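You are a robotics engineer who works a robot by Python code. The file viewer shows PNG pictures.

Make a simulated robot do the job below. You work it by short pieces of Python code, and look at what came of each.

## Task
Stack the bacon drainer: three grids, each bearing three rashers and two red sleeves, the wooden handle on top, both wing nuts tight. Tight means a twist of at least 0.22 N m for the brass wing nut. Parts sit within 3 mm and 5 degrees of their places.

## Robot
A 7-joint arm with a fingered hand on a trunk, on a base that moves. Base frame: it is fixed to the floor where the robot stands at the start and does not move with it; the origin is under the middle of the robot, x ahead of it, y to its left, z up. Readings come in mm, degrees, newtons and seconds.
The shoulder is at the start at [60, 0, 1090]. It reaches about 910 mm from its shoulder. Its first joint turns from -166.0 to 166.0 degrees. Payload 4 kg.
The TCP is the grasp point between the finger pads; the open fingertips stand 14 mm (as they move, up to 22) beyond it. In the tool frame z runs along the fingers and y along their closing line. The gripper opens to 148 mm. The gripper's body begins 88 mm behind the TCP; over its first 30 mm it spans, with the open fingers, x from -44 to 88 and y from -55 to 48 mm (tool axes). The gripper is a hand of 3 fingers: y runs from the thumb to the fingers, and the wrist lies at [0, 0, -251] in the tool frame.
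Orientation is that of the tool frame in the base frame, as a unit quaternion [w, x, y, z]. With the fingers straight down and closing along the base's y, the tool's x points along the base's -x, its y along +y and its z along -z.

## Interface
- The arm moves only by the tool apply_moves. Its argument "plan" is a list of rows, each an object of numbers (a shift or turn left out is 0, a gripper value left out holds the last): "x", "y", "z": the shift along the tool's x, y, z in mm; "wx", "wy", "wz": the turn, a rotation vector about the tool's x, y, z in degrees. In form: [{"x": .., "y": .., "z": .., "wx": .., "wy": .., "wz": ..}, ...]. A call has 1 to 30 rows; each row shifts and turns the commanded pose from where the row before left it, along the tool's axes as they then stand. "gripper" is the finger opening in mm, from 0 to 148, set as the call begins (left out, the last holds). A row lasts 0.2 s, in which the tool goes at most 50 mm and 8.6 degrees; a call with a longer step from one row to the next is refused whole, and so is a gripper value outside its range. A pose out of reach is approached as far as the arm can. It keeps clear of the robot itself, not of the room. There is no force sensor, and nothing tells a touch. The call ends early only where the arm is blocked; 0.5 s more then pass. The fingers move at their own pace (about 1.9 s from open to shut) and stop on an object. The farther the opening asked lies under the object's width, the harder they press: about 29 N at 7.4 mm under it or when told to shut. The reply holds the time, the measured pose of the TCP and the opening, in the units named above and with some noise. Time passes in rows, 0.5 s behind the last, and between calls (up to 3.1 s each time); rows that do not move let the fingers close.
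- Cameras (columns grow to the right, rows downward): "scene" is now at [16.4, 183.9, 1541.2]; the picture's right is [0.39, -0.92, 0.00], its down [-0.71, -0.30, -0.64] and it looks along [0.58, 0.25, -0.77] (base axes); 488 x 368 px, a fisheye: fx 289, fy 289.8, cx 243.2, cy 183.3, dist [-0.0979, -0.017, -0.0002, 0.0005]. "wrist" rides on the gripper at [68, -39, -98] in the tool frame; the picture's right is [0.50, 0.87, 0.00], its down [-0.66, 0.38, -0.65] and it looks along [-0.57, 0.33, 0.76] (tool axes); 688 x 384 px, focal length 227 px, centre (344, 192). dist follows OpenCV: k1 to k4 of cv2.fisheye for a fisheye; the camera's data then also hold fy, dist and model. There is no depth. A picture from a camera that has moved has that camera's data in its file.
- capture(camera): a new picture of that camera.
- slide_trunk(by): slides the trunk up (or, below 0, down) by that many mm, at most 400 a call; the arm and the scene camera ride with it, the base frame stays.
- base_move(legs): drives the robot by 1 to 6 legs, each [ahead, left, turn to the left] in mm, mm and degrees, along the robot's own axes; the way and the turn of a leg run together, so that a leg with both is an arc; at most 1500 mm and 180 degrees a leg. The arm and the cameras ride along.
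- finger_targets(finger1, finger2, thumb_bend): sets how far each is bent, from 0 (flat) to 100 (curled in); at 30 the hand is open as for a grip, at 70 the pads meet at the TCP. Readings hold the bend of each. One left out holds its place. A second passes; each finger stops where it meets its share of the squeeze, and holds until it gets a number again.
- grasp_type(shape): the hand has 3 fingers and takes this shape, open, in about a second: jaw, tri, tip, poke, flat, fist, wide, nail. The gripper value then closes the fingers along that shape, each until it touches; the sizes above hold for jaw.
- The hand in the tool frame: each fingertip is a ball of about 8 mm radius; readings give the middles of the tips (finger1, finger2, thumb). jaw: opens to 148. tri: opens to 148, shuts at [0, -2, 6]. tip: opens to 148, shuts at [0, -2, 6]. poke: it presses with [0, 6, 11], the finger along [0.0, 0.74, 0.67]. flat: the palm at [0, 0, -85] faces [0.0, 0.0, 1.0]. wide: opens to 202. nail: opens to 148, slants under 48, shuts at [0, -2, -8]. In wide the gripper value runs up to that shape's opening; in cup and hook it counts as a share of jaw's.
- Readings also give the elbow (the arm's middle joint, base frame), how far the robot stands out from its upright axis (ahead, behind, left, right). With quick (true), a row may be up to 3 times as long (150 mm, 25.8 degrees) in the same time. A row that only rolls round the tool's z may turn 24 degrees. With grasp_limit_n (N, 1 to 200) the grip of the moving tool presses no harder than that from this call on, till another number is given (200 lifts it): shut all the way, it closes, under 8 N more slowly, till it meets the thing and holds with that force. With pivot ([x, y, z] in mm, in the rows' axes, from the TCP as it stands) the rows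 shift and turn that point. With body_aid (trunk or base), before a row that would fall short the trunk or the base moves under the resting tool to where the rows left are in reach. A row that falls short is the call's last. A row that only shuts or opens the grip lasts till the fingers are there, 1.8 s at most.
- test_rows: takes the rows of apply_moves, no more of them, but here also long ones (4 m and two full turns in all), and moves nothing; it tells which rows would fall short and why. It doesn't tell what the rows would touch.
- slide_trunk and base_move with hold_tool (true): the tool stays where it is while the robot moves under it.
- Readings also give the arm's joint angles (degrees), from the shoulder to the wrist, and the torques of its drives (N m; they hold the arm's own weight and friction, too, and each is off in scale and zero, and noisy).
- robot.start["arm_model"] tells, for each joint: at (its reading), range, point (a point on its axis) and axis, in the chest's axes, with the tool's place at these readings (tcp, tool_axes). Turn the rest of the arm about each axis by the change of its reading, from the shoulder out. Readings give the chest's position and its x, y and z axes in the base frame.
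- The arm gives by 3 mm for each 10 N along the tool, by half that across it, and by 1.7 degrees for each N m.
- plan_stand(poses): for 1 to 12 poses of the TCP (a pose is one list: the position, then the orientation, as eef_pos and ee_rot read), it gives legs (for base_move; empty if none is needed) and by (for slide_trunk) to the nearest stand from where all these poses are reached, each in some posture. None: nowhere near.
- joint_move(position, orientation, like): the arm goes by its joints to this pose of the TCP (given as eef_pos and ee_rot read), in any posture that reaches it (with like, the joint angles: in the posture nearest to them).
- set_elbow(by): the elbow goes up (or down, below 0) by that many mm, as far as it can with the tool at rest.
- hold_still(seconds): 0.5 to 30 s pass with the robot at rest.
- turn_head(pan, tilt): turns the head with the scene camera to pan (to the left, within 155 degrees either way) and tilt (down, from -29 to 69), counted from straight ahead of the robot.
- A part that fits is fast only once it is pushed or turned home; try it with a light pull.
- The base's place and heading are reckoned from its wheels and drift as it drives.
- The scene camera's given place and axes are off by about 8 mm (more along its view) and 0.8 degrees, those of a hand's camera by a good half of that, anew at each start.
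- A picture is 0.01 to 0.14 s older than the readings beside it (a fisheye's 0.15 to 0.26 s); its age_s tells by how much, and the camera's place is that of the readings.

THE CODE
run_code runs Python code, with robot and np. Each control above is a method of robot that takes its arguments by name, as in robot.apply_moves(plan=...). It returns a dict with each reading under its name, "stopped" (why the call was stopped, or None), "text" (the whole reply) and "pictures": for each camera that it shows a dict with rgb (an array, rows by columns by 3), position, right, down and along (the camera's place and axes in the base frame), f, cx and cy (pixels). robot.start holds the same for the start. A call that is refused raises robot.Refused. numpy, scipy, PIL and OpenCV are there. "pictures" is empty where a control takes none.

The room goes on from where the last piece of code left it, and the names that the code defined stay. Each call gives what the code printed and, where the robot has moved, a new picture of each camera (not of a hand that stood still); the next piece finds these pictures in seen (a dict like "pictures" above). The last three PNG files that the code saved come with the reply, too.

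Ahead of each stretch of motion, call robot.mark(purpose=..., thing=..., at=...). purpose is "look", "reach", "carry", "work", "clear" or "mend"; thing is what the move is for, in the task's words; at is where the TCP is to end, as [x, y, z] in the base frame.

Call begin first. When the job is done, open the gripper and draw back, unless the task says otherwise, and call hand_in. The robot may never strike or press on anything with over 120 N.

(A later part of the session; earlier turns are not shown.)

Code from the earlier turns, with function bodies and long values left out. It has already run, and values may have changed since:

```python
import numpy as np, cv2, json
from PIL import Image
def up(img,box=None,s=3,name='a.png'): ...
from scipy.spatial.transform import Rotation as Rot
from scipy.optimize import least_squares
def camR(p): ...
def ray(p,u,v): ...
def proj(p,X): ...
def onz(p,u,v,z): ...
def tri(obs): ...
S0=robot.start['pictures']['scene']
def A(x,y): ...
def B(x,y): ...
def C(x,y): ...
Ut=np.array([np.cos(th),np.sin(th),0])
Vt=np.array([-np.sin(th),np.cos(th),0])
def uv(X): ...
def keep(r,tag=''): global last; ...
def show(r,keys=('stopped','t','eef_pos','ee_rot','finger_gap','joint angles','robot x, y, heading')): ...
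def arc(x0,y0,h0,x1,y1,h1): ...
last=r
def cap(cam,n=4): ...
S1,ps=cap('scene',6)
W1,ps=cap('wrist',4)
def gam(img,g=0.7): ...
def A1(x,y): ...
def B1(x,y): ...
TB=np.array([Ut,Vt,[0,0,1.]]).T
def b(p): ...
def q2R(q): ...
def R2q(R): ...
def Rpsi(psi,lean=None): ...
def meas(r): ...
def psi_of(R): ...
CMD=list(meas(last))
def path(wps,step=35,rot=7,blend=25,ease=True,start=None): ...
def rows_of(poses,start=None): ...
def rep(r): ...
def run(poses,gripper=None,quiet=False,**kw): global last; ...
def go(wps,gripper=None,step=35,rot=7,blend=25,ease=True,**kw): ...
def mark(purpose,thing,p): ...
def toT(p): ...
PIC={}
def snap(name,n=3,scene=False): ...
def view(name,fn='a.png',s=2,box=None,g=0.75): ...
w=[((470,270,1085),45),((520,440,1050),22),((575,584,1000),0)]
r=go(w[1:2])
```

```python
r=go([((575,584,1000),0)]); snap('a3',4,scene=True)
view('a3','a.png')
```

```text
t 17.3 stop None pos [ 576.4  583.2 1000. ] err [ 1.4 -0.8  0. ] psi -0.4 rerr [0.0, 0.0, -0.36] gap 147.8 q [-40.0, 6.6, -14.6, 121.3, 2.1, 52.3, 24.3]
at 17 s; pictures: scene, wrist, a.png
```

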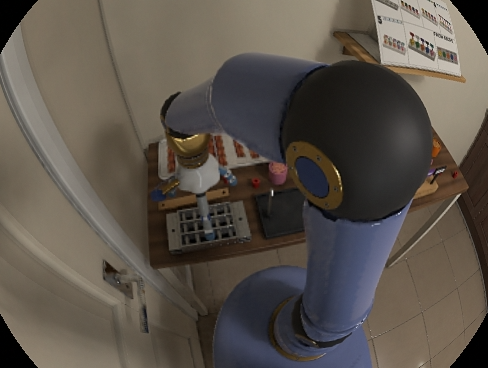

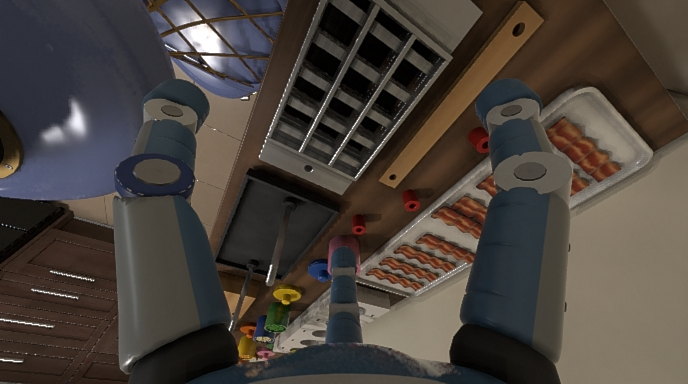

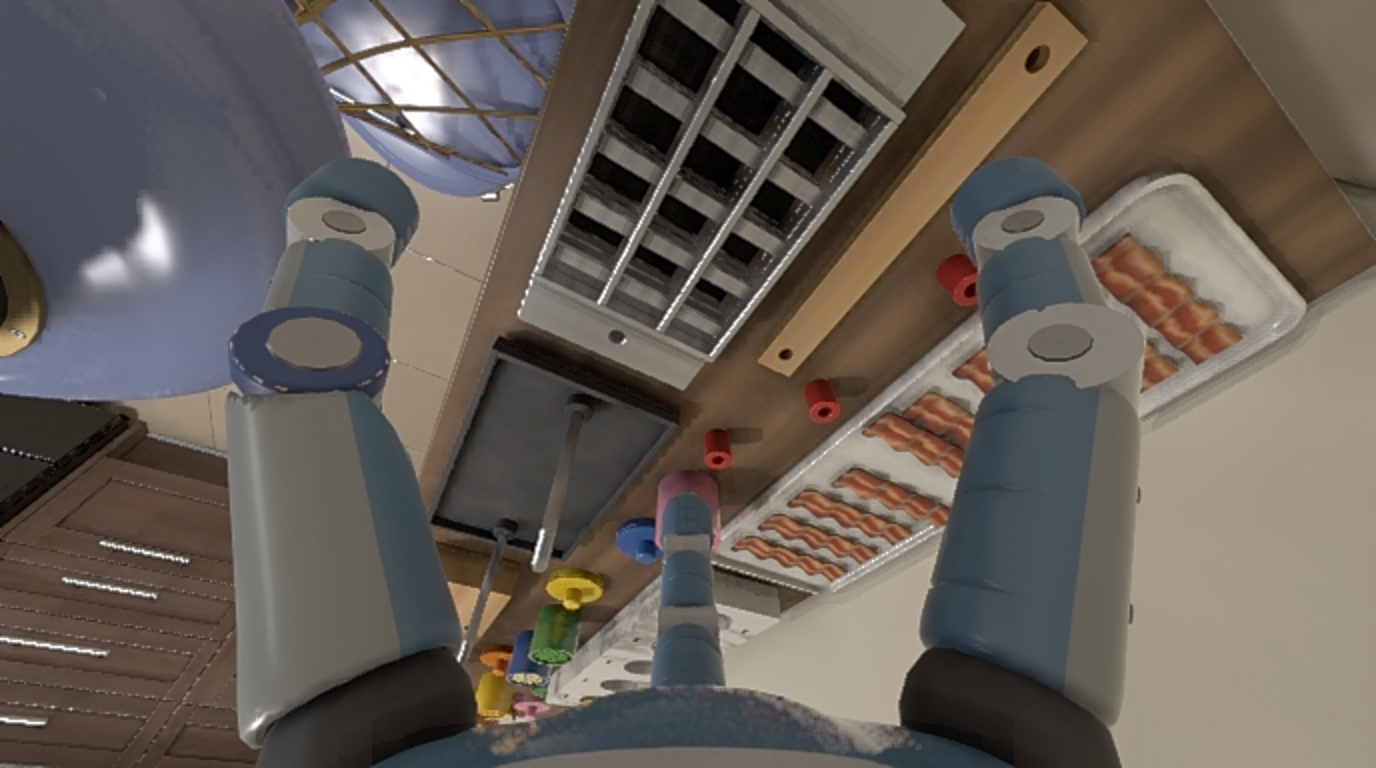

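```python
from PIL import ImageDraw
def zoom(name,box,s=6,fn='a.png',g=0.7,pts=None,lines=None,tick=10,ret=False):
    p=PIC[name] if isinstance(name,str) else name
    im=Image.fromarray(gam(p['rgb'],g)).crop(box); im=im.resize((im.width*s,im.height*s),Image.LANCZOS); d=ImageDraw.Draw(im)
    f=lambda u,v:((u-box[0]+.5)*s,(v-box[1]+.5)*s)
    if tick:
        for u in range((box[0]//tick+1)*tick,box[2],tick):
            x=f(u,0)[0]; d.line([x,0,x,6],fill='yellow'); d.text((x-8,7),str(u),fill='yellow')
        for v in range((box[1]//tick+1)*tick,box[3],tick):
            y=f(0,v)[1]; d.line([0,y,6,y],fill='yellow'); d.text((8,y-5),str(v),fill='yellow')
    if pts is not None:
        for u,v in pts:
            x,y=f(u,v); d.ellipse([x-1.2,y-1.2,x+1.2,y+1.2],fill=(0,255,0))
    if lines is not None:
        for L in lines: d.line([f(*q) for q in L],fill=(0,255,255))
    if ret: return im
    im.save(fn)
_,ps=cap('wrist',6)
for q in ps: print(np.round(q['pictures']['wrist']['position'],2).tolist(),q['pictures']['wrist']['right'].tolist())
for n in ('a1','a2','a3'):
    p=PIC[n]; print(p['R'].T@(p['position']-p['tcp']), np.round(p['R'].T@camR(p),4).tolist())
zoom('a2',(370,0,660,170),5,'a.png')
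zoom('a3',(240,0,560,230),5,'b.png')
zoom('a1',(460,10,688,200),6,'c.png')
```

```text
[237.9, 809.8, 1096.3] [0.6021, 0.7984, -0.0013]
[237.9, 809.8, 1096.3] [0.6021, 0.7984, -0.0013]
[237.9, 809.8, 1096.3] [0.6021, 0.7984, -0.0013]
[237.9, 809.8, 1096.3] [0.6021, 0.7984, -0.0013]
[237.9, 809.8, 1096.3] [0.6021, 0.7984, -0.0013]
[237.9, 809.8, 1096.3] [0.6021, 0.7984, -0.0013]
[ 68.9 -39.  -97.5] [[0.4996, -0.6556, -0.5661], [0.8662, 0.3788, 0.3258], [0.0009, -0.6532, 0.7572]]
[ 68.1 -37.8 -95.2] [[0.501, -0.6549, -0.5658], [0.8655, 0.3788, 0.3279], [-0.0004, -0.654, 0.7565]]
[ 67.1 -39.1 -96.3] [[0.502, -0.653, -0.5671], [0.8649, 0.38, 0.328], [0.0013, -0.6551, 0.7555]]
at 17 s; pictures: a.png, b.png, c.png
```

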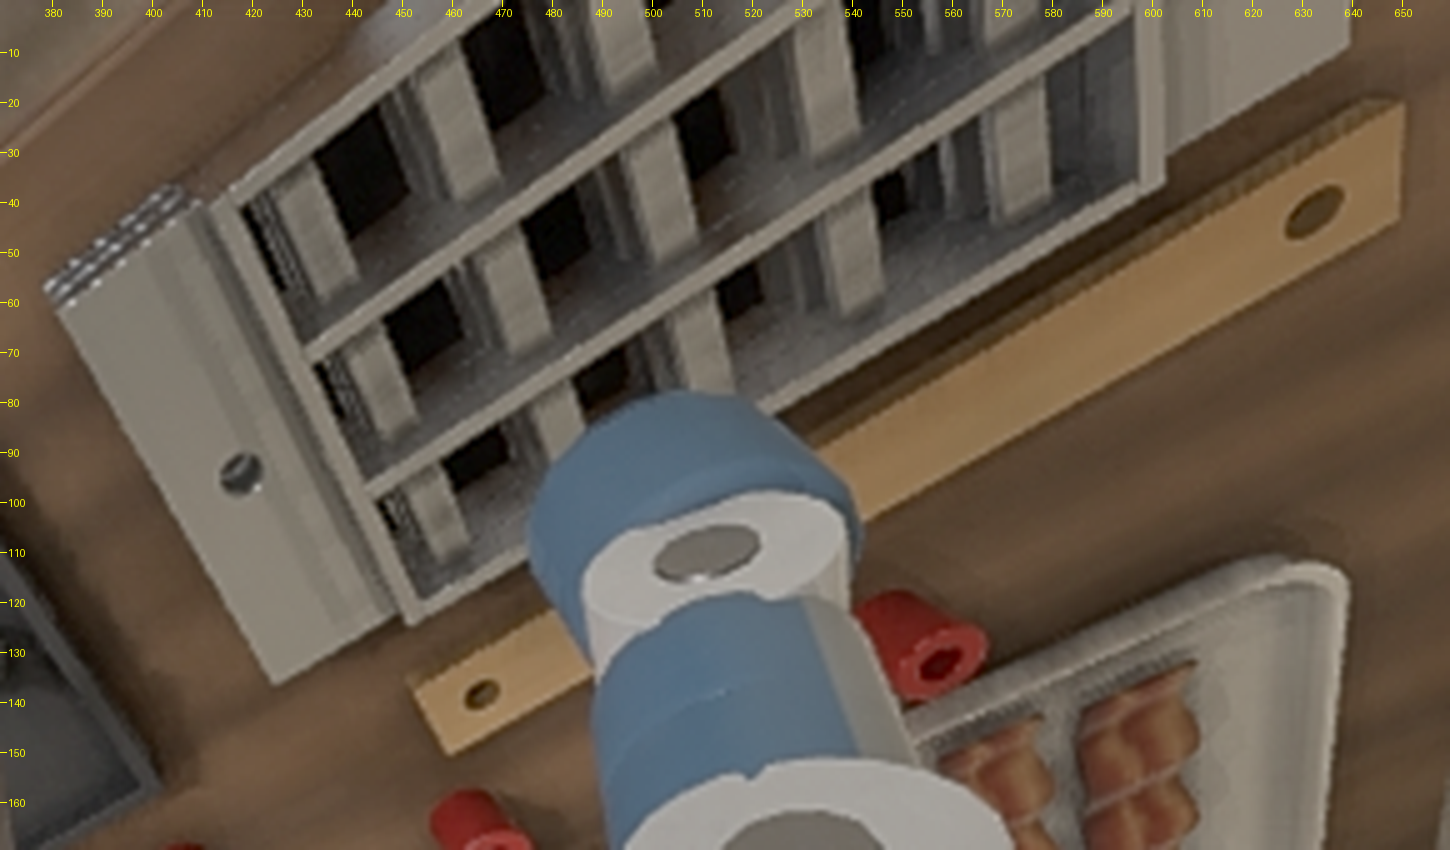

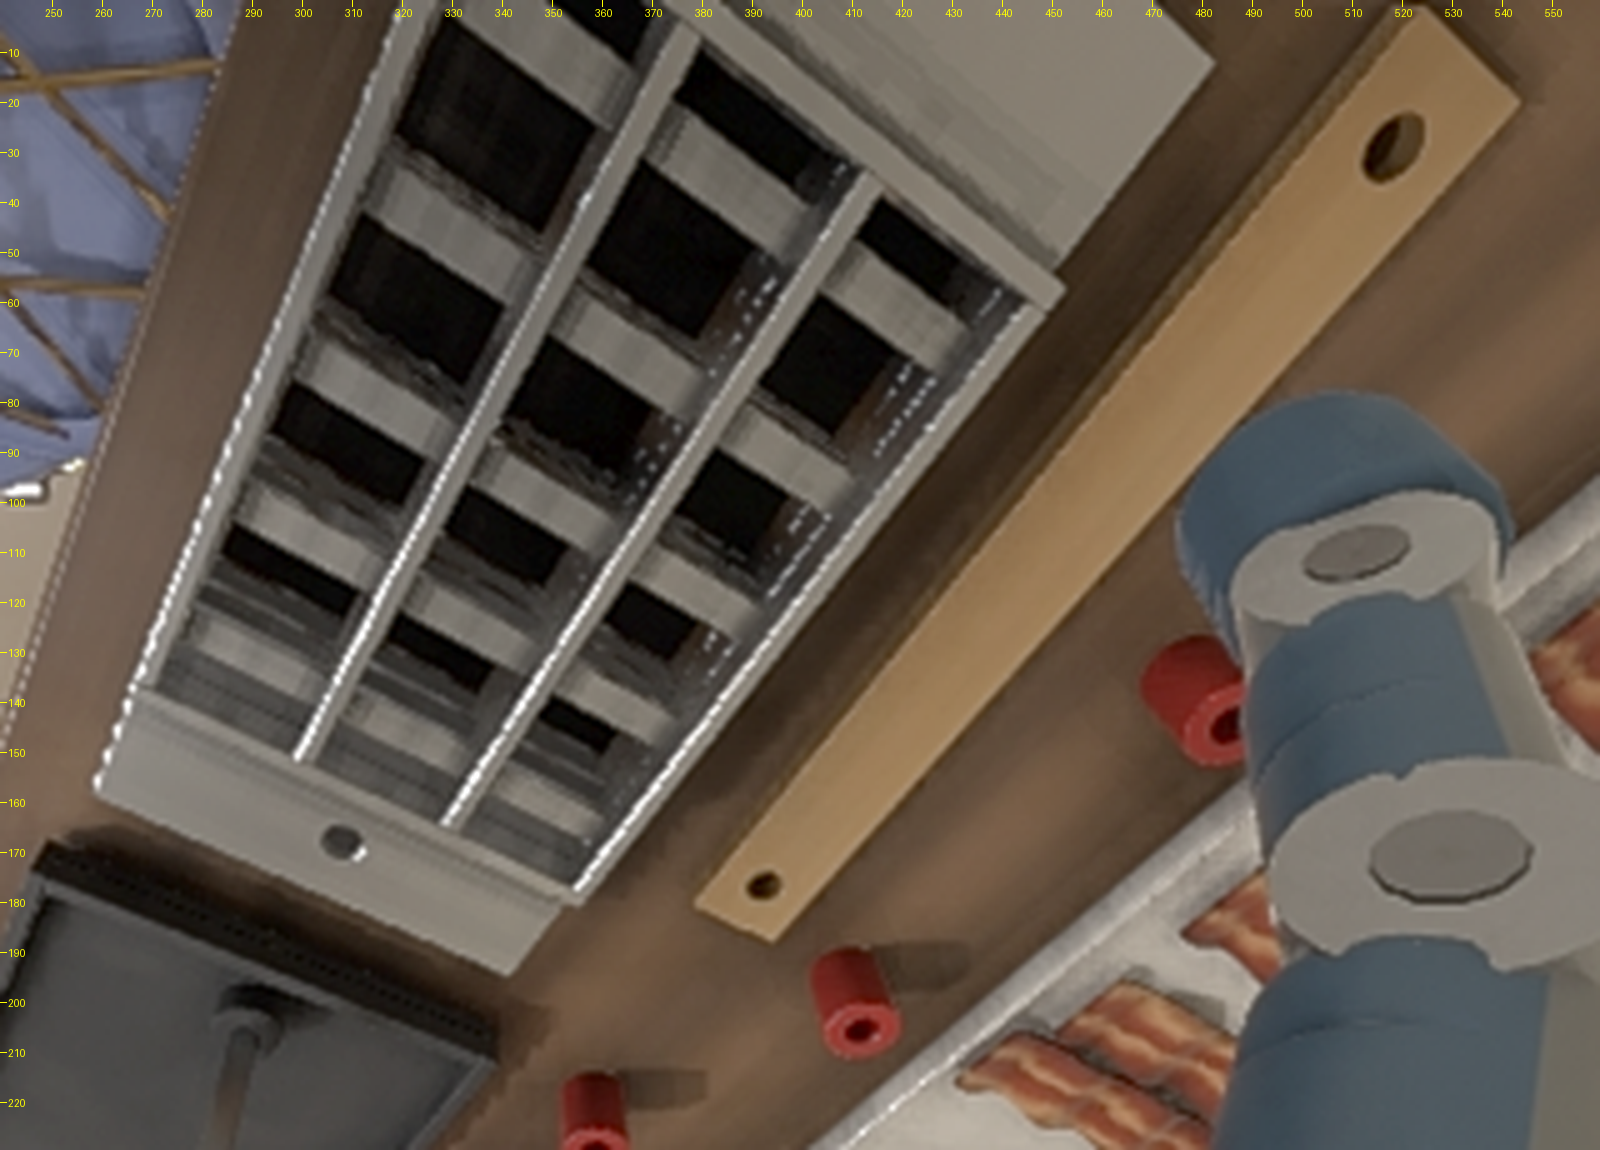

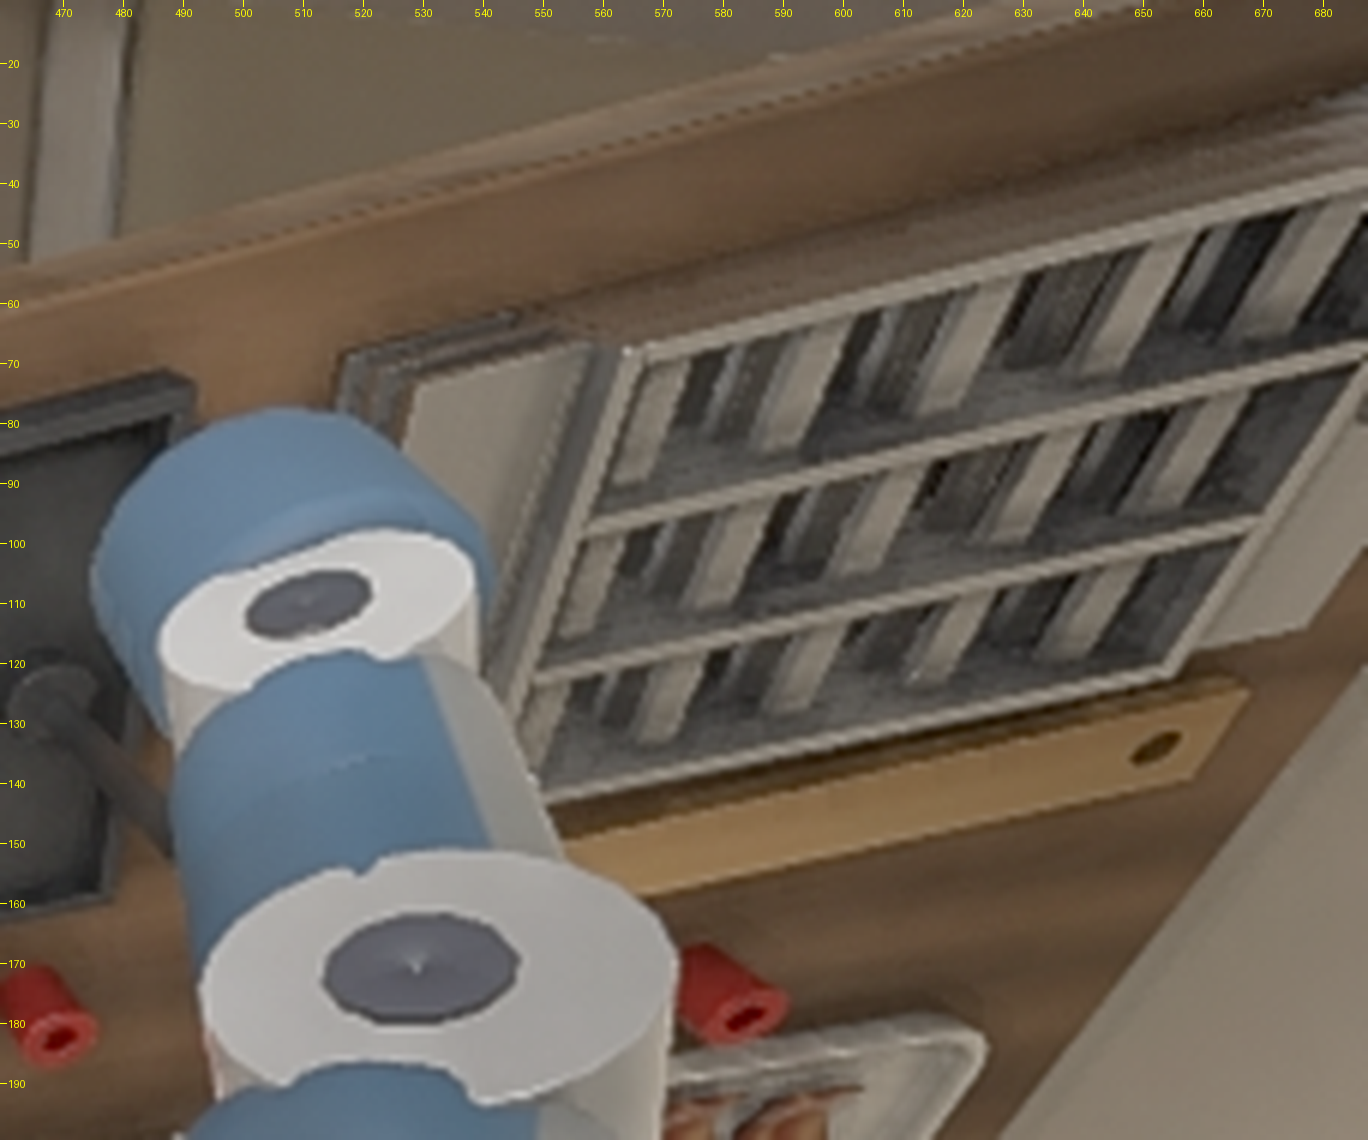

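```python
for n in ('a1','a2','a3'):
    p=PIC[n]; Rm=np.array([[0.5,-0.6552,-0.5664],[0.866,0.3783,0.327],[0,-0.654,0.7565]])
    R=camR(p)@np.linalg.inv(Rm); print(p['position']-R@np.array([67.9,-38.7,-96.5])-p['cmd'][0], np.round(np.degrees(Rot.from_matrix(R@p['cmd'][1].T).as_rotvec()),2).tolist())
print(last['pictures']['wrist']['position'], seen['wrist']['position'])
zoom('a1',(310,60,500,220),7,'a.png',g=.6)
zoom('a2',(220,65,420,265),7,'b.png',g=.6)
zoom('a3',(205,160,375,340),7,'c.png',g=.55)
```

```text
[ 0.  -0.   1.5] [-0.06, -0.18, -0.24]
[ 1.3  1.1 -0.2] [-0.14, -0.01, -0.06]
[ 1.1 -1.6 -0.1] [-0.11, 0.02, -0.22]
Traceback (most recent call last):
  File "code10", line 5, in <module>
    print(last['pictures']['wrist']['position'], seen['wrist']['position'])
          ~~~~~~~~~~~~~~~~^^^^^^^^^
KeyError: 'wrist'
at 17 s; pictures: none, as the robot has not moved
```

```python
zoom('a1',(310,60,500,220),7,'a.png',g=.6)
zoom('a2',(220,65,420,265),7,'b.png',g=.6)
zoom('a3',(205,160,375,340),7,'c.png',g=.55)
```

```text
at 17 s; pictures: a.png, b.png, c.png
```

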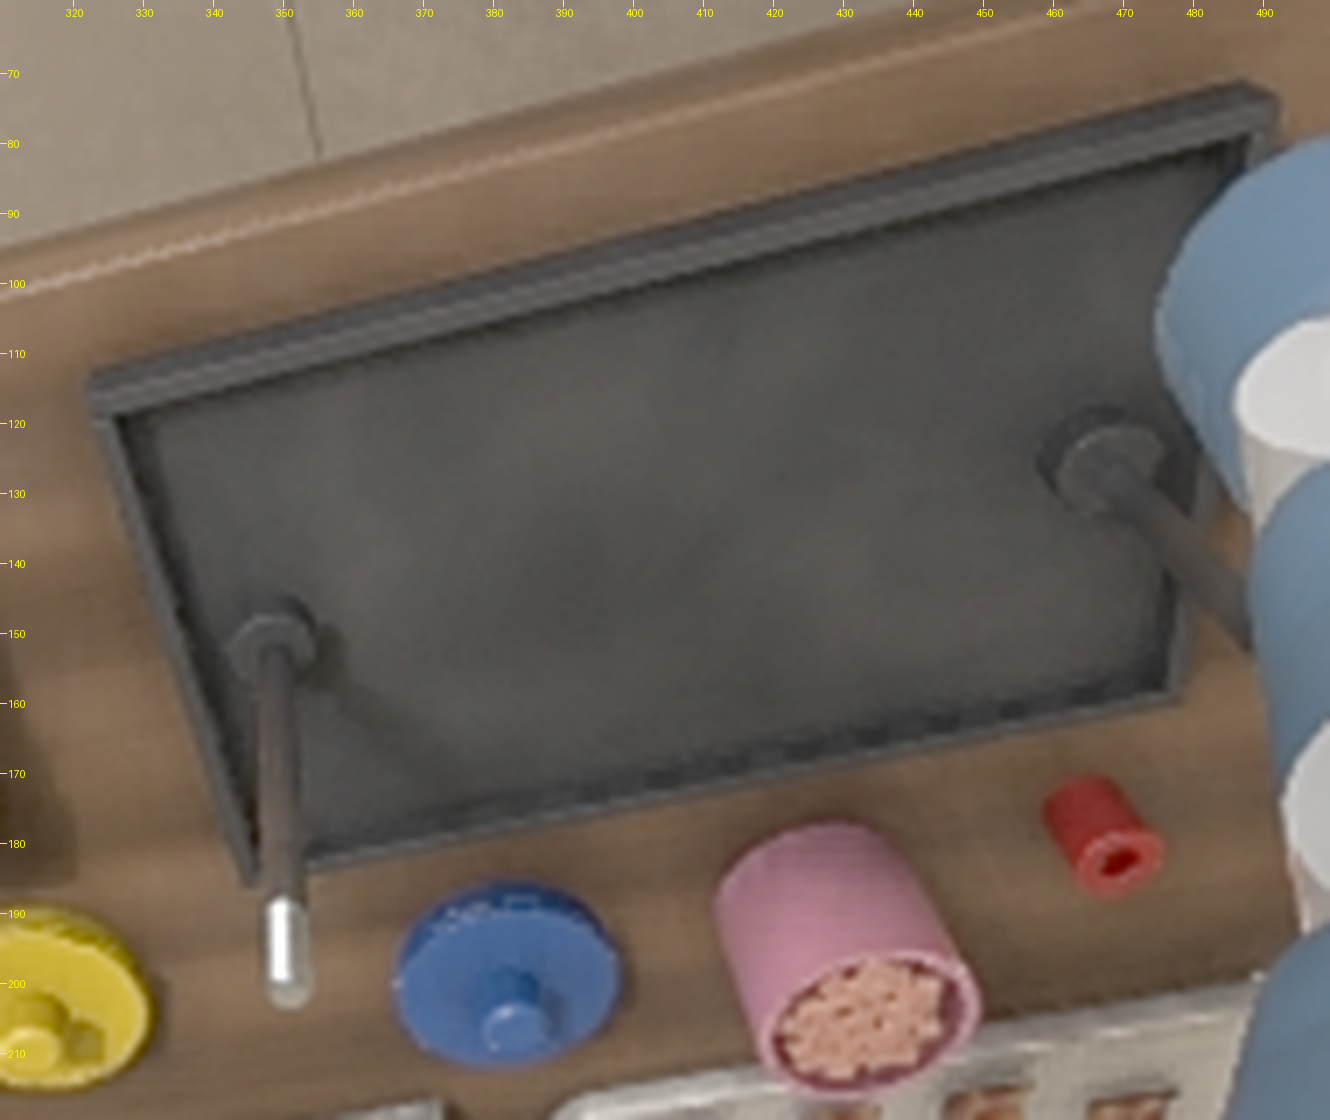

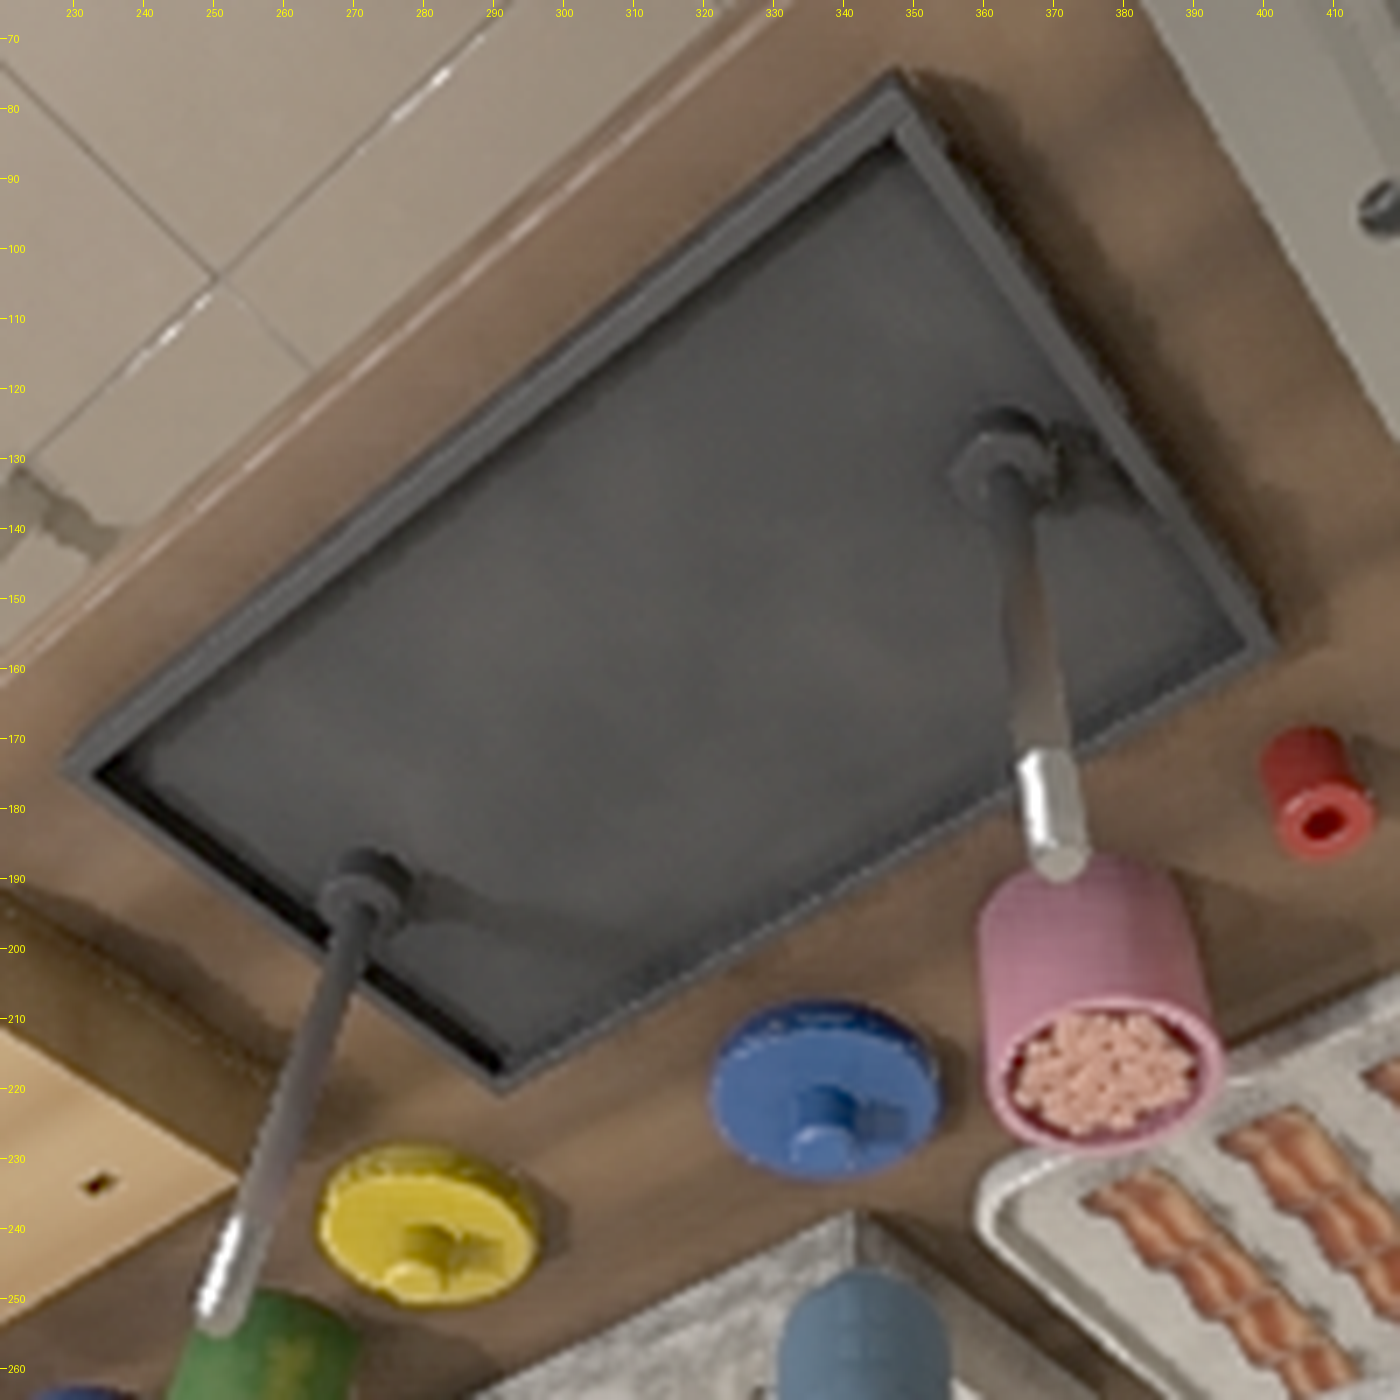

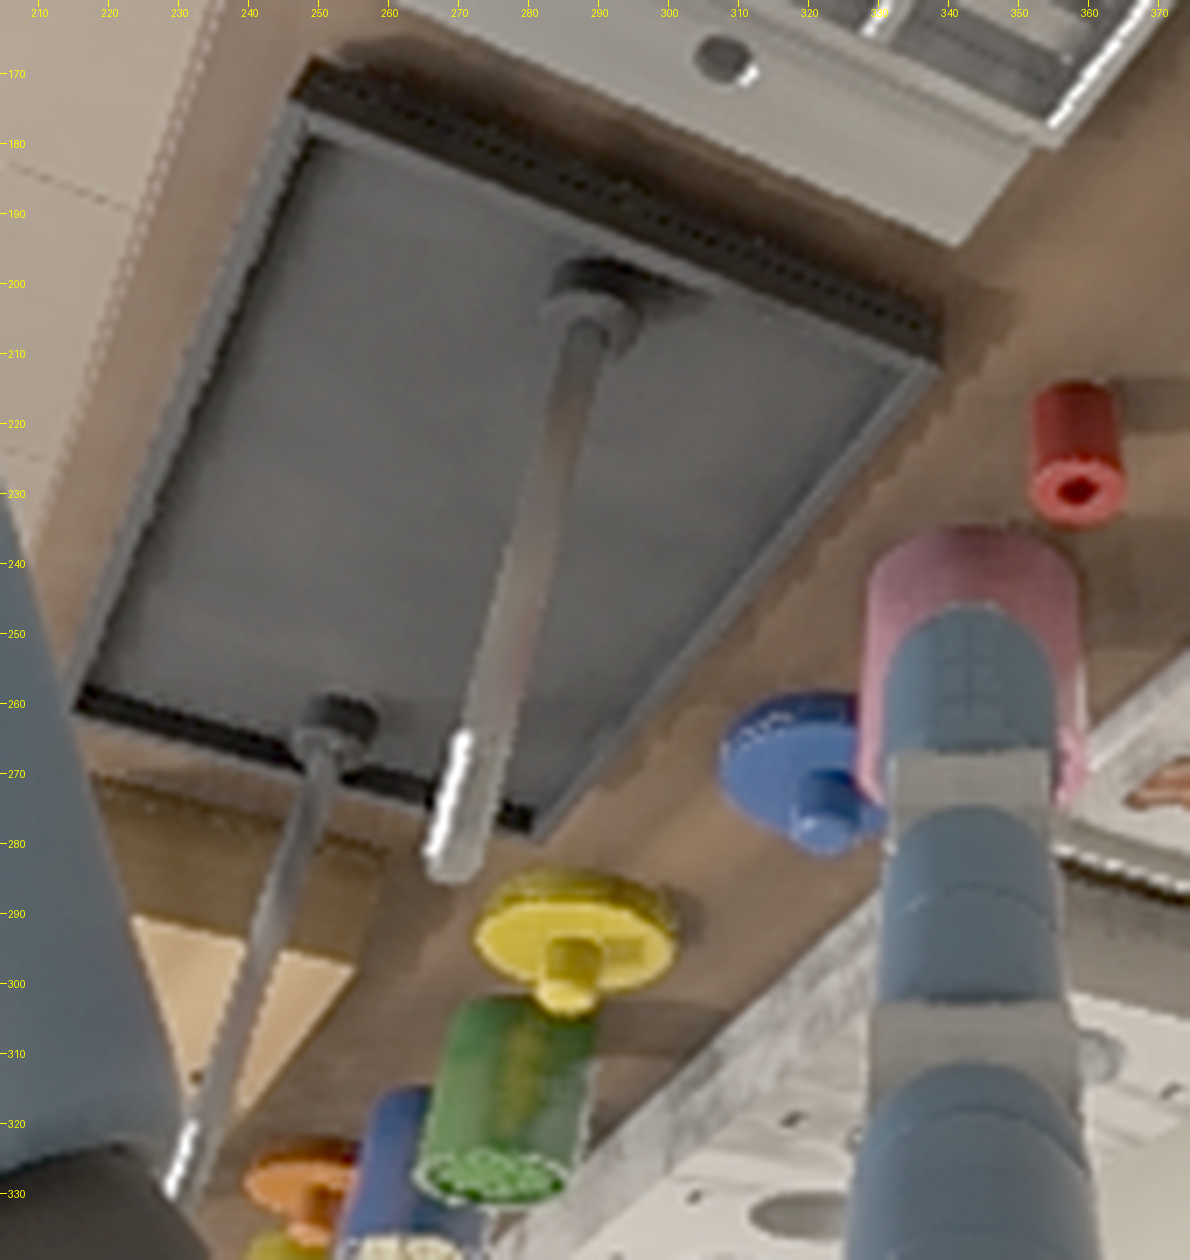

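```python
def Z(box,s): return lambda x,y:(box[0]+x/s-.5,box[1]+y/s-.5)
z1=Z((310,60),7);z2=Z((220,65),7);z3=Z((205,160),7);y1=Z((460,10),6);y2=Z((370,0),5);y3=Z((240,0),5)
OBS={'bFR':dict(a1=z1(245,885),a2=z2(503,1097),a3=z3(540,843)),
'bFL':dict(a1=z1(1181,700),a2=z2(1278,648),a3=z3(942,366)),
'bNR':dict(a1=z1(88,405),a2=z2(57,772),a3=z3(68,712)),
'bNL':dict(a1=z1(1278,112),a2=z2(897,93),a3=z3(292,100)),
'rodR':dict(a1=z1(290,990),a2=z2(217,1318)),'rodL':dict(a2=z2(1060,858),a3=z3(452,866)),
's3':dict(a1=z1(1118,860),a2=z2(1324,821),a3=z3(1078,489)),
'blue':dict(a1=z1(516,1025),a2=z2(822,1147),a3=z3(824,835)),
'yel':dict(a1=z1(32,1050),a2=z2(412,1282),a3=z3(567,997)),
'hL':dict(a1=y1(1155,748),a2=y2(1314,212),a3=y3(1394,147)),'hR':dict(a2=y2(482,694),a3=y3(764,885)),
'gR':dict(a2=y2(241,474),a3=y3(343,843)),'gpFR':dict(a2=y2(275,685),a3=y3(511,976)),
'gpFL':dict(a1=y1(1305,627),a2=y2(1349,45),a3=y3(1215,63)),
'gwFR':dict(a2=y2(410,627),a3=y3(578,906)),'gwFL':dict(a1=y1(1178,675),a2=y2(1165,183),a3=y3(1064,290)),
'hFL':dict(a1=y1(1192,778),a2=y2(1401,218),a3=y3(1521,102)),'hFR':dict(a2=y2(450,755),a3=y3(773,942)),
's1':dict(a1=y1(745,1017),a2=y2(938,663)),
'gpNR':dict(a1=y1(413,383),a2=y2(58,314),a3=y3(94,792)),
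'bossR':dict(a1=z1(274,648),a2=z2(362,902),a3=z3(327,748)),'bossL':dict(a1=z1(1110,467),a2=z2(1002,472),a3=z3(590,323))}
RM0=np.array([[0.5,-0.6552,-0.5664],[0.866,0.3783,0.327],[0,-0.654,0.7565]]);U_,_,V_=np.linalg.svd(RM0);RM0=U_@V_
PM0=np.array([67.9,-38.7,-96.8])
MOUNT=np.zeros(6)
def rv(w): return Rot.from_rotvec(np.radians(w)).as_matrix()
def toolpose(p,wc=1.0):
    Rc=camR(p)@RM0.T; pc=p['position']-Rc@PM0
    pos=(pc+p['tcp']+wc*p['cmd'][0])/(2+wc)
    R=Rot.from_matrix([Rc,p['R'],p['cmd'][1]]).mean([1,1,wc+1e-9]).as_matrix()
    return pos,R
def camof(pos,R,m=None,f=226.6):
    m=MOUNT if m is None else m
    Rc=R@rv(m[3:6])@RM0
    return dict(position=pos+R@(PM0+m[:3]),right=Rc[:,0],down=Rc[:,1],along=Rc[:,2],f=f,cx=343.5,cy=191.5)
def ba(OBS,names,sp=.6,sr=.12,spx=.4,wc=1.):
    T={n:toolpose(PIC[n],wc) for n in names}; keys=list(OBS)
    X0=[tri([(camof(*T[n]),*o) for n,o in OBS[k].items()])[0] for k in keys]
    def unpack(x):
        m=x[:6];cs={n:camof(T[n][0]+x[6+6*i:9+6*i],rv(x[9+6*i:12+6*i])@T[n][1],m) for i,n in enumerate(names)}
        return m,cs,x[6+6*len(names):].reshape(-1,3)
    def res(x):
        m,cs,X=unpack(x); r=[m[:3]/3,m[3:]/.4,(x[6:6+6*len(names)].reshape(-1,6)/([sp]*3+[sr]*3)).ravel()]
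        for k,Xk in zip(keys,X):
            for n,o in OBS[k].items(): r.append((proj(cs[n],Xk)[0]-o)/spx)
        return np.concatenate(r)
    s=least_squares(res,np.r_[np.zeros(6+6*len(names)),np.ravel(X0)],loss='soft_l1')
    m,cs,X=unpack(s.x); sd=np.sqrt(np.diag(np.linalg.inv(s.jac.T@s.jac)))
    print('mount',np.round(m,2).tolist(),'sd',np.round(sd[:6],2).tolist(),'cost',s.cost)
    for i,n in enumerate(names): print(n,np.round(s.x[6+6*i:12+6*i],2).tolist())
    for k,Xk in zip(keys,X): print(k,Xk,[np.round(proj(cs[n],Xk)[0]-o,1).tolist() for n,o in OBS[k].items()])
    return m,cs,dict(zip(keys,X))
m,cs,PT=ba(OBS,['a1','a2','a3'])
```

```text
mount [-0.47, 0.21, 0.0, -0.01, 0.08, 0.06] sd [2.6, 2.71, 3.0, 0.24, 0.26, 0.28] cost 14.568015500312558
a1 [0.13, -0.03, 0.23, 0.02, -0.06, -0.02]
a2 [-0.2, 0.15, -0.08, -0.04, 0.02, 0.05]
a3 [0.06, -0.11, -0.14, 0.06, 0.02, -0.03]
bFR [641.9 225.8 873.9] [[0.1, 0.0], [-0.4, -0.3], [0.4, 0.2]]
bFL [646.2 447.7 873.1] [[-0.1, 0.1], [0.2, 0.1], [-0.2, -0.1]]
bNR [513.5 227.3 872.8] [[-0.2, 0.1], [1.2, -0.0], [-1.0, -0.0]]
bNL [516.5 449.8 873.9] [[-0.0, -1.0], [0.1, 0.0], [0.2, 0.4]]
rodR [577.7 250.4 984.9] [[-0.0, -0.0], [0.0, 0.0]]
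rodL [580.7 426.1 985.3] [[-0.0, -0.0], [0.0, 0.0]]
s3 [686.4 435.1 879.3] [[0.1, 0.0], [-0.1, 0.0], [0.0, -0.1]]
blue [701.  284.3 882.3] [[0.0, 0.1], [-0.0, 0.1], [-0.1, -0.2]]
yel [675.6 157.1 882.5] [[-0.0, 0.1], [0.2, 0.1], [-0.2, -0.1]]
hL [676.1 705.6 862.7] [[0.0, -0.0], [-0.0, -0.0], [0.0, 0.0]]
hR [679.1 529.6 863.9] [[-0.0, -0.1], [0.1, 0.1]]
gR [576.1 502.5 884.4] [[0.0, 0.1], [-0.0, -0.1]]
gpFR [628.9 486.2 884.3] [[0.0, 0.2], [-0.1, -0.1]]
gpFL [631.4 694.  883.1] [[0.1, -0.0], [-0.0, 0.2], [-0.0, -0.1]]
gwFR [629.  518.1 891.9] [[-0.1, -0.3], [0.2, 0.2]]
gwFL [630.5 661.4 892.1] [[-0.4, 0.2], [0.3, -0.3], [-0.1, 0.1]]
hFL [688.4 719.6 863. ] [[0.2, -0.0], [-0.2, 0.0], [0.1, -0.0]]
hFR [692.5 515.9 864.4] [[0.0, 0.0], [-0.0, -0.0]]
s1 [729.8 621.5 879.4] [[0.0, 0.0], [-0.0, -0.0]]
gpNR [523.4 487.1 883.4] [[0.1, 0.3], [-0.4, -0.5], [0.2, 0.1]]
bossR [576.  250.3 876. ] [[0.2, -0.0], [-0.3, 0.3], [0.1, -0.2]]
bossL [579.9 426.1 875.2] [[-0.1, -0.2], [0.3, 0.3], [-0.2, -0.1]]
at 17 s; pictures: none, as the robot has not moved
```

```python
from scipy.ndimage import map_coordinates, gaussian_filter
def ortho(p,cam,z,u0,u1,v0,v1,res=0.25,g=0.7):
    # top view: picture up = +u, picture left = +v
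    us=np.arange(u1,u0,-res);vs=np.arange(v1,v0,-res);UU,VV=np.meshgrid(us,vs,indexing='ij')
    q=proj(cam,np.c_[UU.ravel(),VV.ravel(),np.full(UU.size,z)]).astype(np.float32).reshape(*UU.shape,2)
    im=Image.fromarray(cv2.remap(gam(p['rgb'],g),q[...,0],q[...,1],cv2.INTER_CUBIC)); d=ImageDraw.Draw(im)
    for u in range(int(u0//10+1)*10,int(u1),10):
        y=(u1-u)/res; d.line([0,y,6,y],fill='yellow'); d.text((8,y-5),str(u),fill='yellow')
    for v in range(int(v0//10+1)*10,int(v1),10):
        x=(v1-v)/res; d.line([x,0,x,6],fill='yellow'); d.text((x-8,7),str(v),fill='yellow')
    return im
def stack(ims,fn,horiz=False):
    if horiz:
        W=sum(i.width for i in ims);H=max(i.height for i in ims);o=Image.new('RGB',(W,H));x=0
        for i in ims:o.paste(i,(x,0));x+=i.width
    else:
        W=max(i.width for i in ims);H=sum(i.height for i in ims);o=Image.new('RGB',(W,H));y=0
        for i in ims:o.paste(i,(0,y));y+=i.height
    o.save(fn)
stack([ortho(PIC[n],cs[n],883.8,510,645,470,710,.2) for n in ('a2','a3')],'a.png')
stack([ortho(PIC[n],cs[n],892,510,645,470,710,.2) for n in ('a1','a3')],'b.png')
stack([ortho(PIC[n],cs[n],862,760,950,280,730,.33) for n in ('a2','a3')],'c.png')
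```

```text
at 17 s; pictures: a.png, b.png, c.png
```

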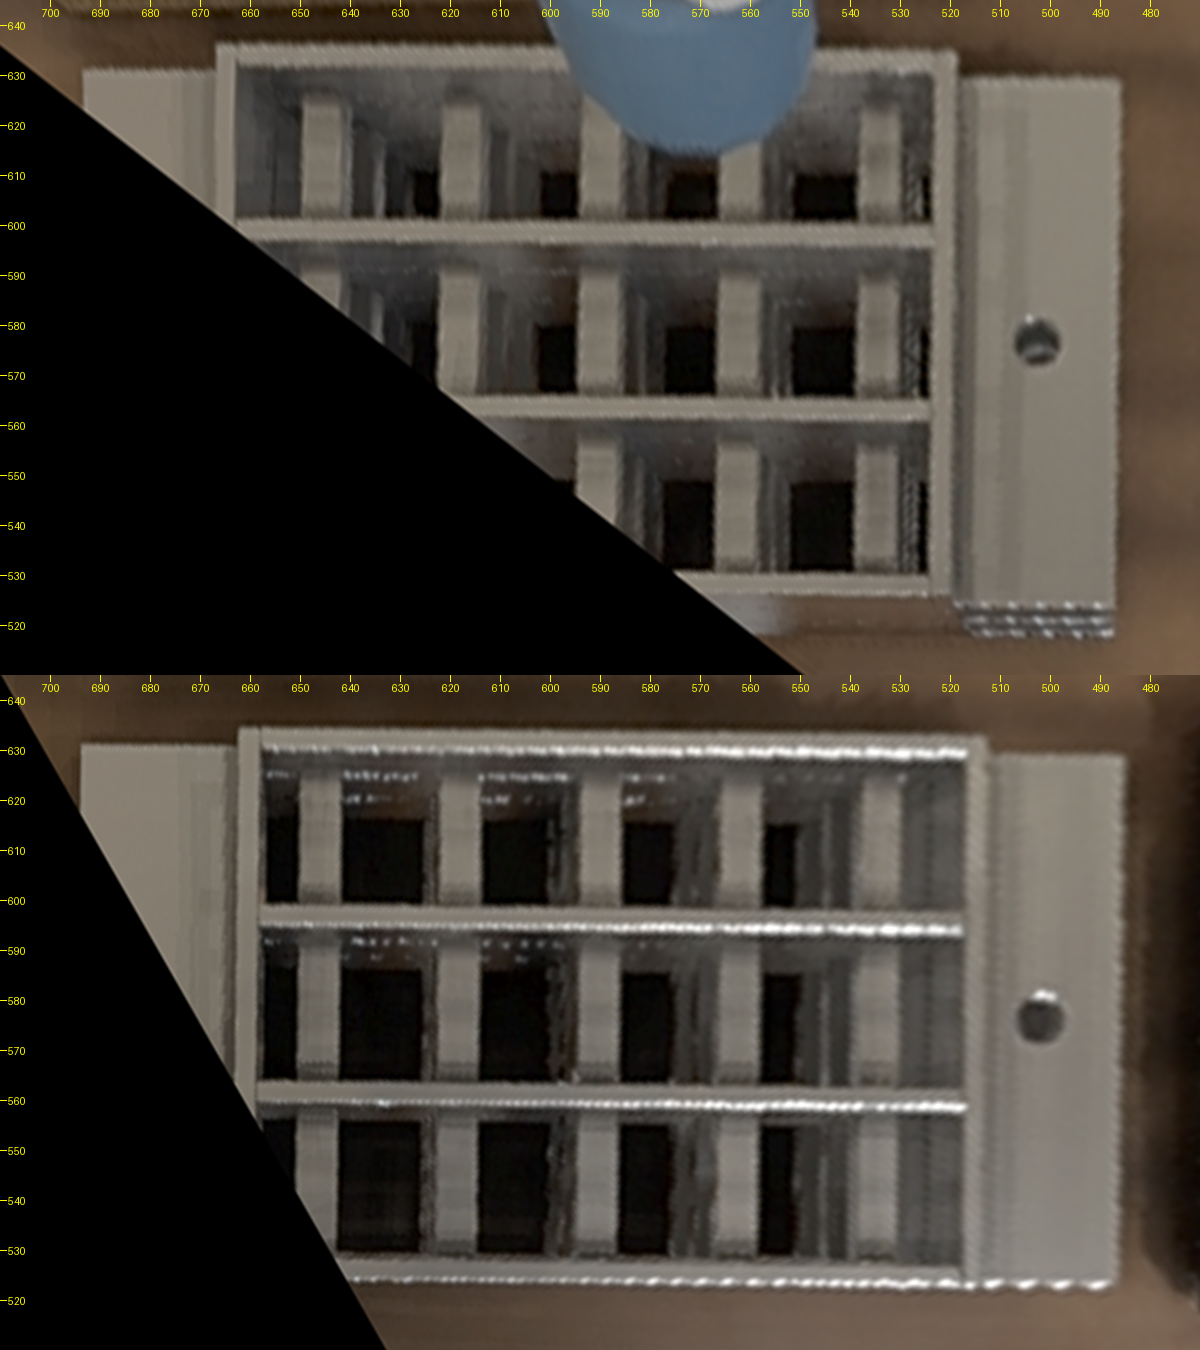

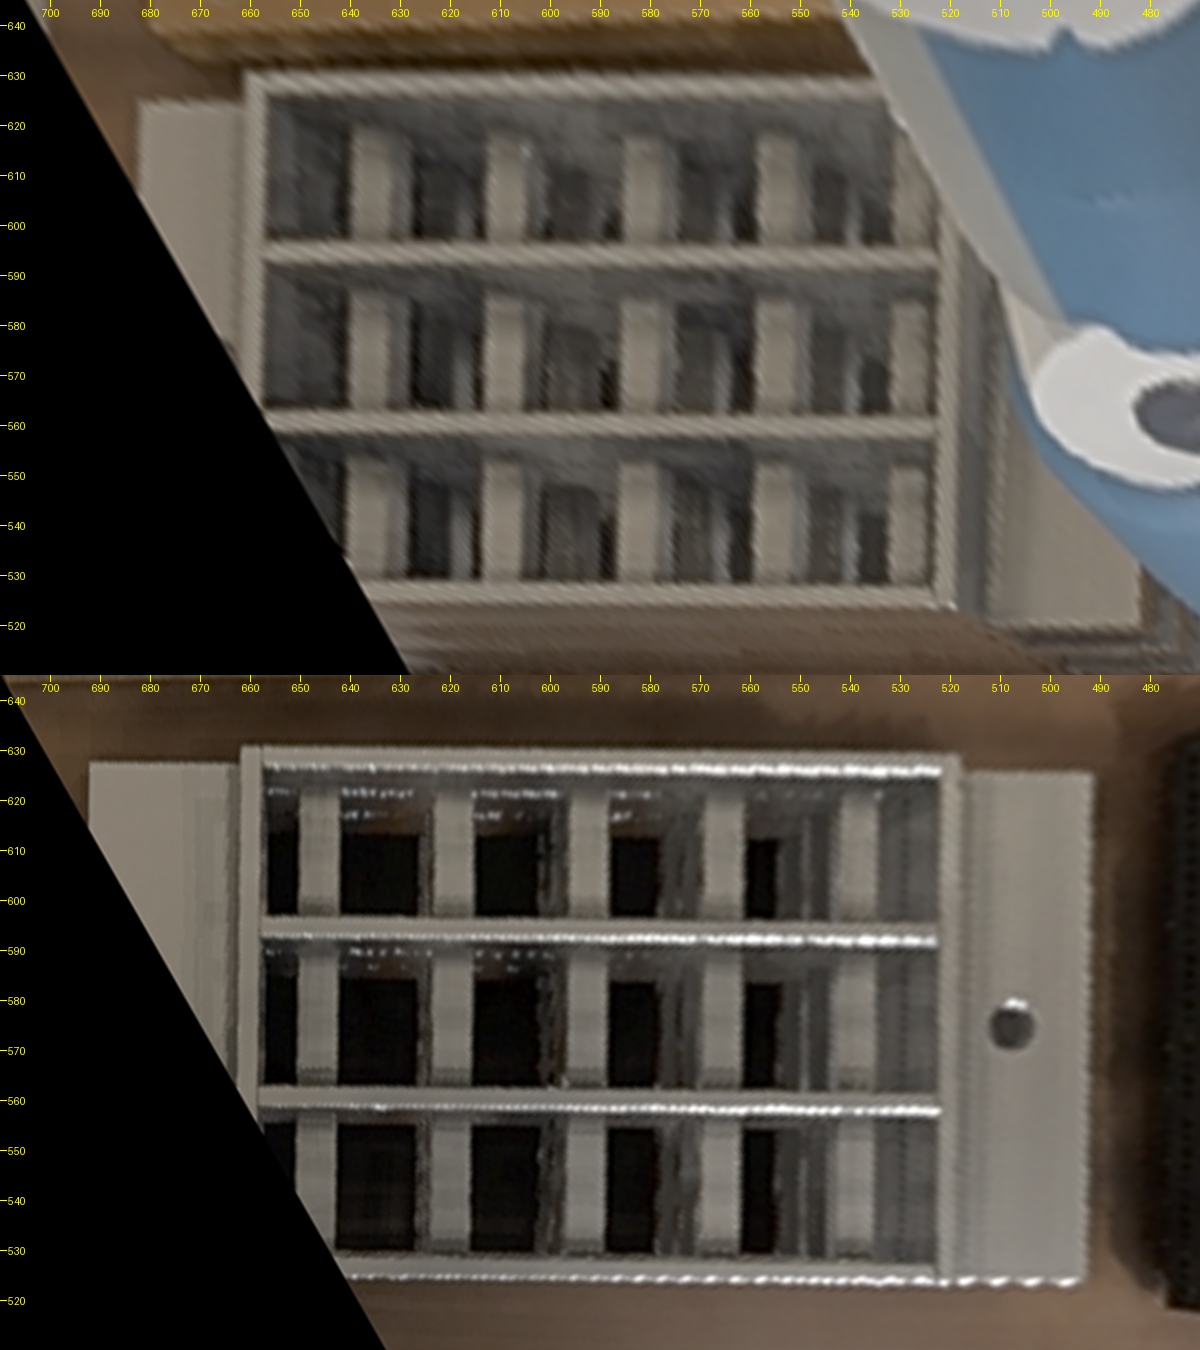

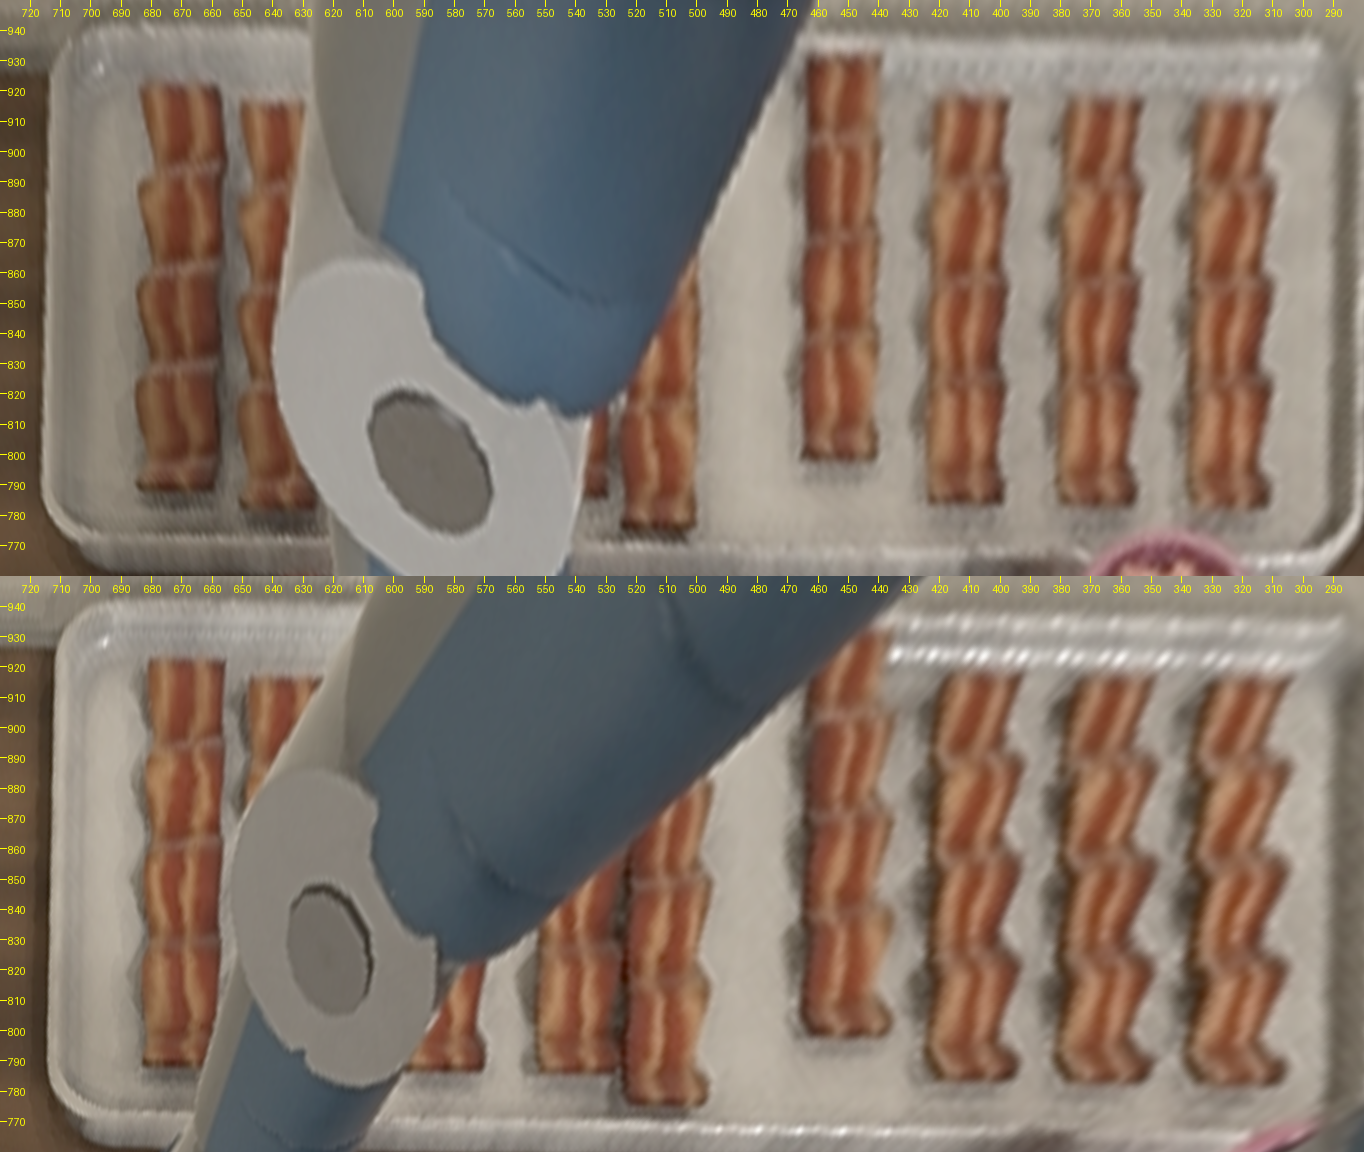

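```python
def ballcirc(cam,c,r,n=60):
    c=np.array(c,float); d=c-cam['position']; L=np.linalg.norm(d); d/=L; e1=np.cross(d,[.3,.5,.8]); e1/=np.linalg.norm(e1); e2=np.cross(d,e1)
    a=np.linspace(0,2*np.pi,n)[:,None]; rr=r*np.sqrt(1-(r/L)**2)
    return proj(cam,c-d*r*r/L+rr*(np.cos(a)*e1+np.sin(a)*e2))
def tipview(name,fn='a.png',rs=(8,),s=8,h=48,m=None):
    p=PIC[name]; cam=camof(np.zeros(3),np.eye(3),m); ims=[]
    for t in p['tips'][[2,1,0]]:
        c=proj(cam,t)[0].astype(int); ims.append(zoom(name,(c[0]-h,c[1]-h,c[0]+h,c[1]+h),s,lines=[ballcirc(cam,t,r) for r in rs],ret=True))
    stack(ims,fn,True)
tipview('a1','a.png',(8,10),6)
up(gam(PIC['a3s']['rgb']),(140,110,260,250),8,'b.png')
```

```text
at 17 s; pictures: a.png, b.png
```

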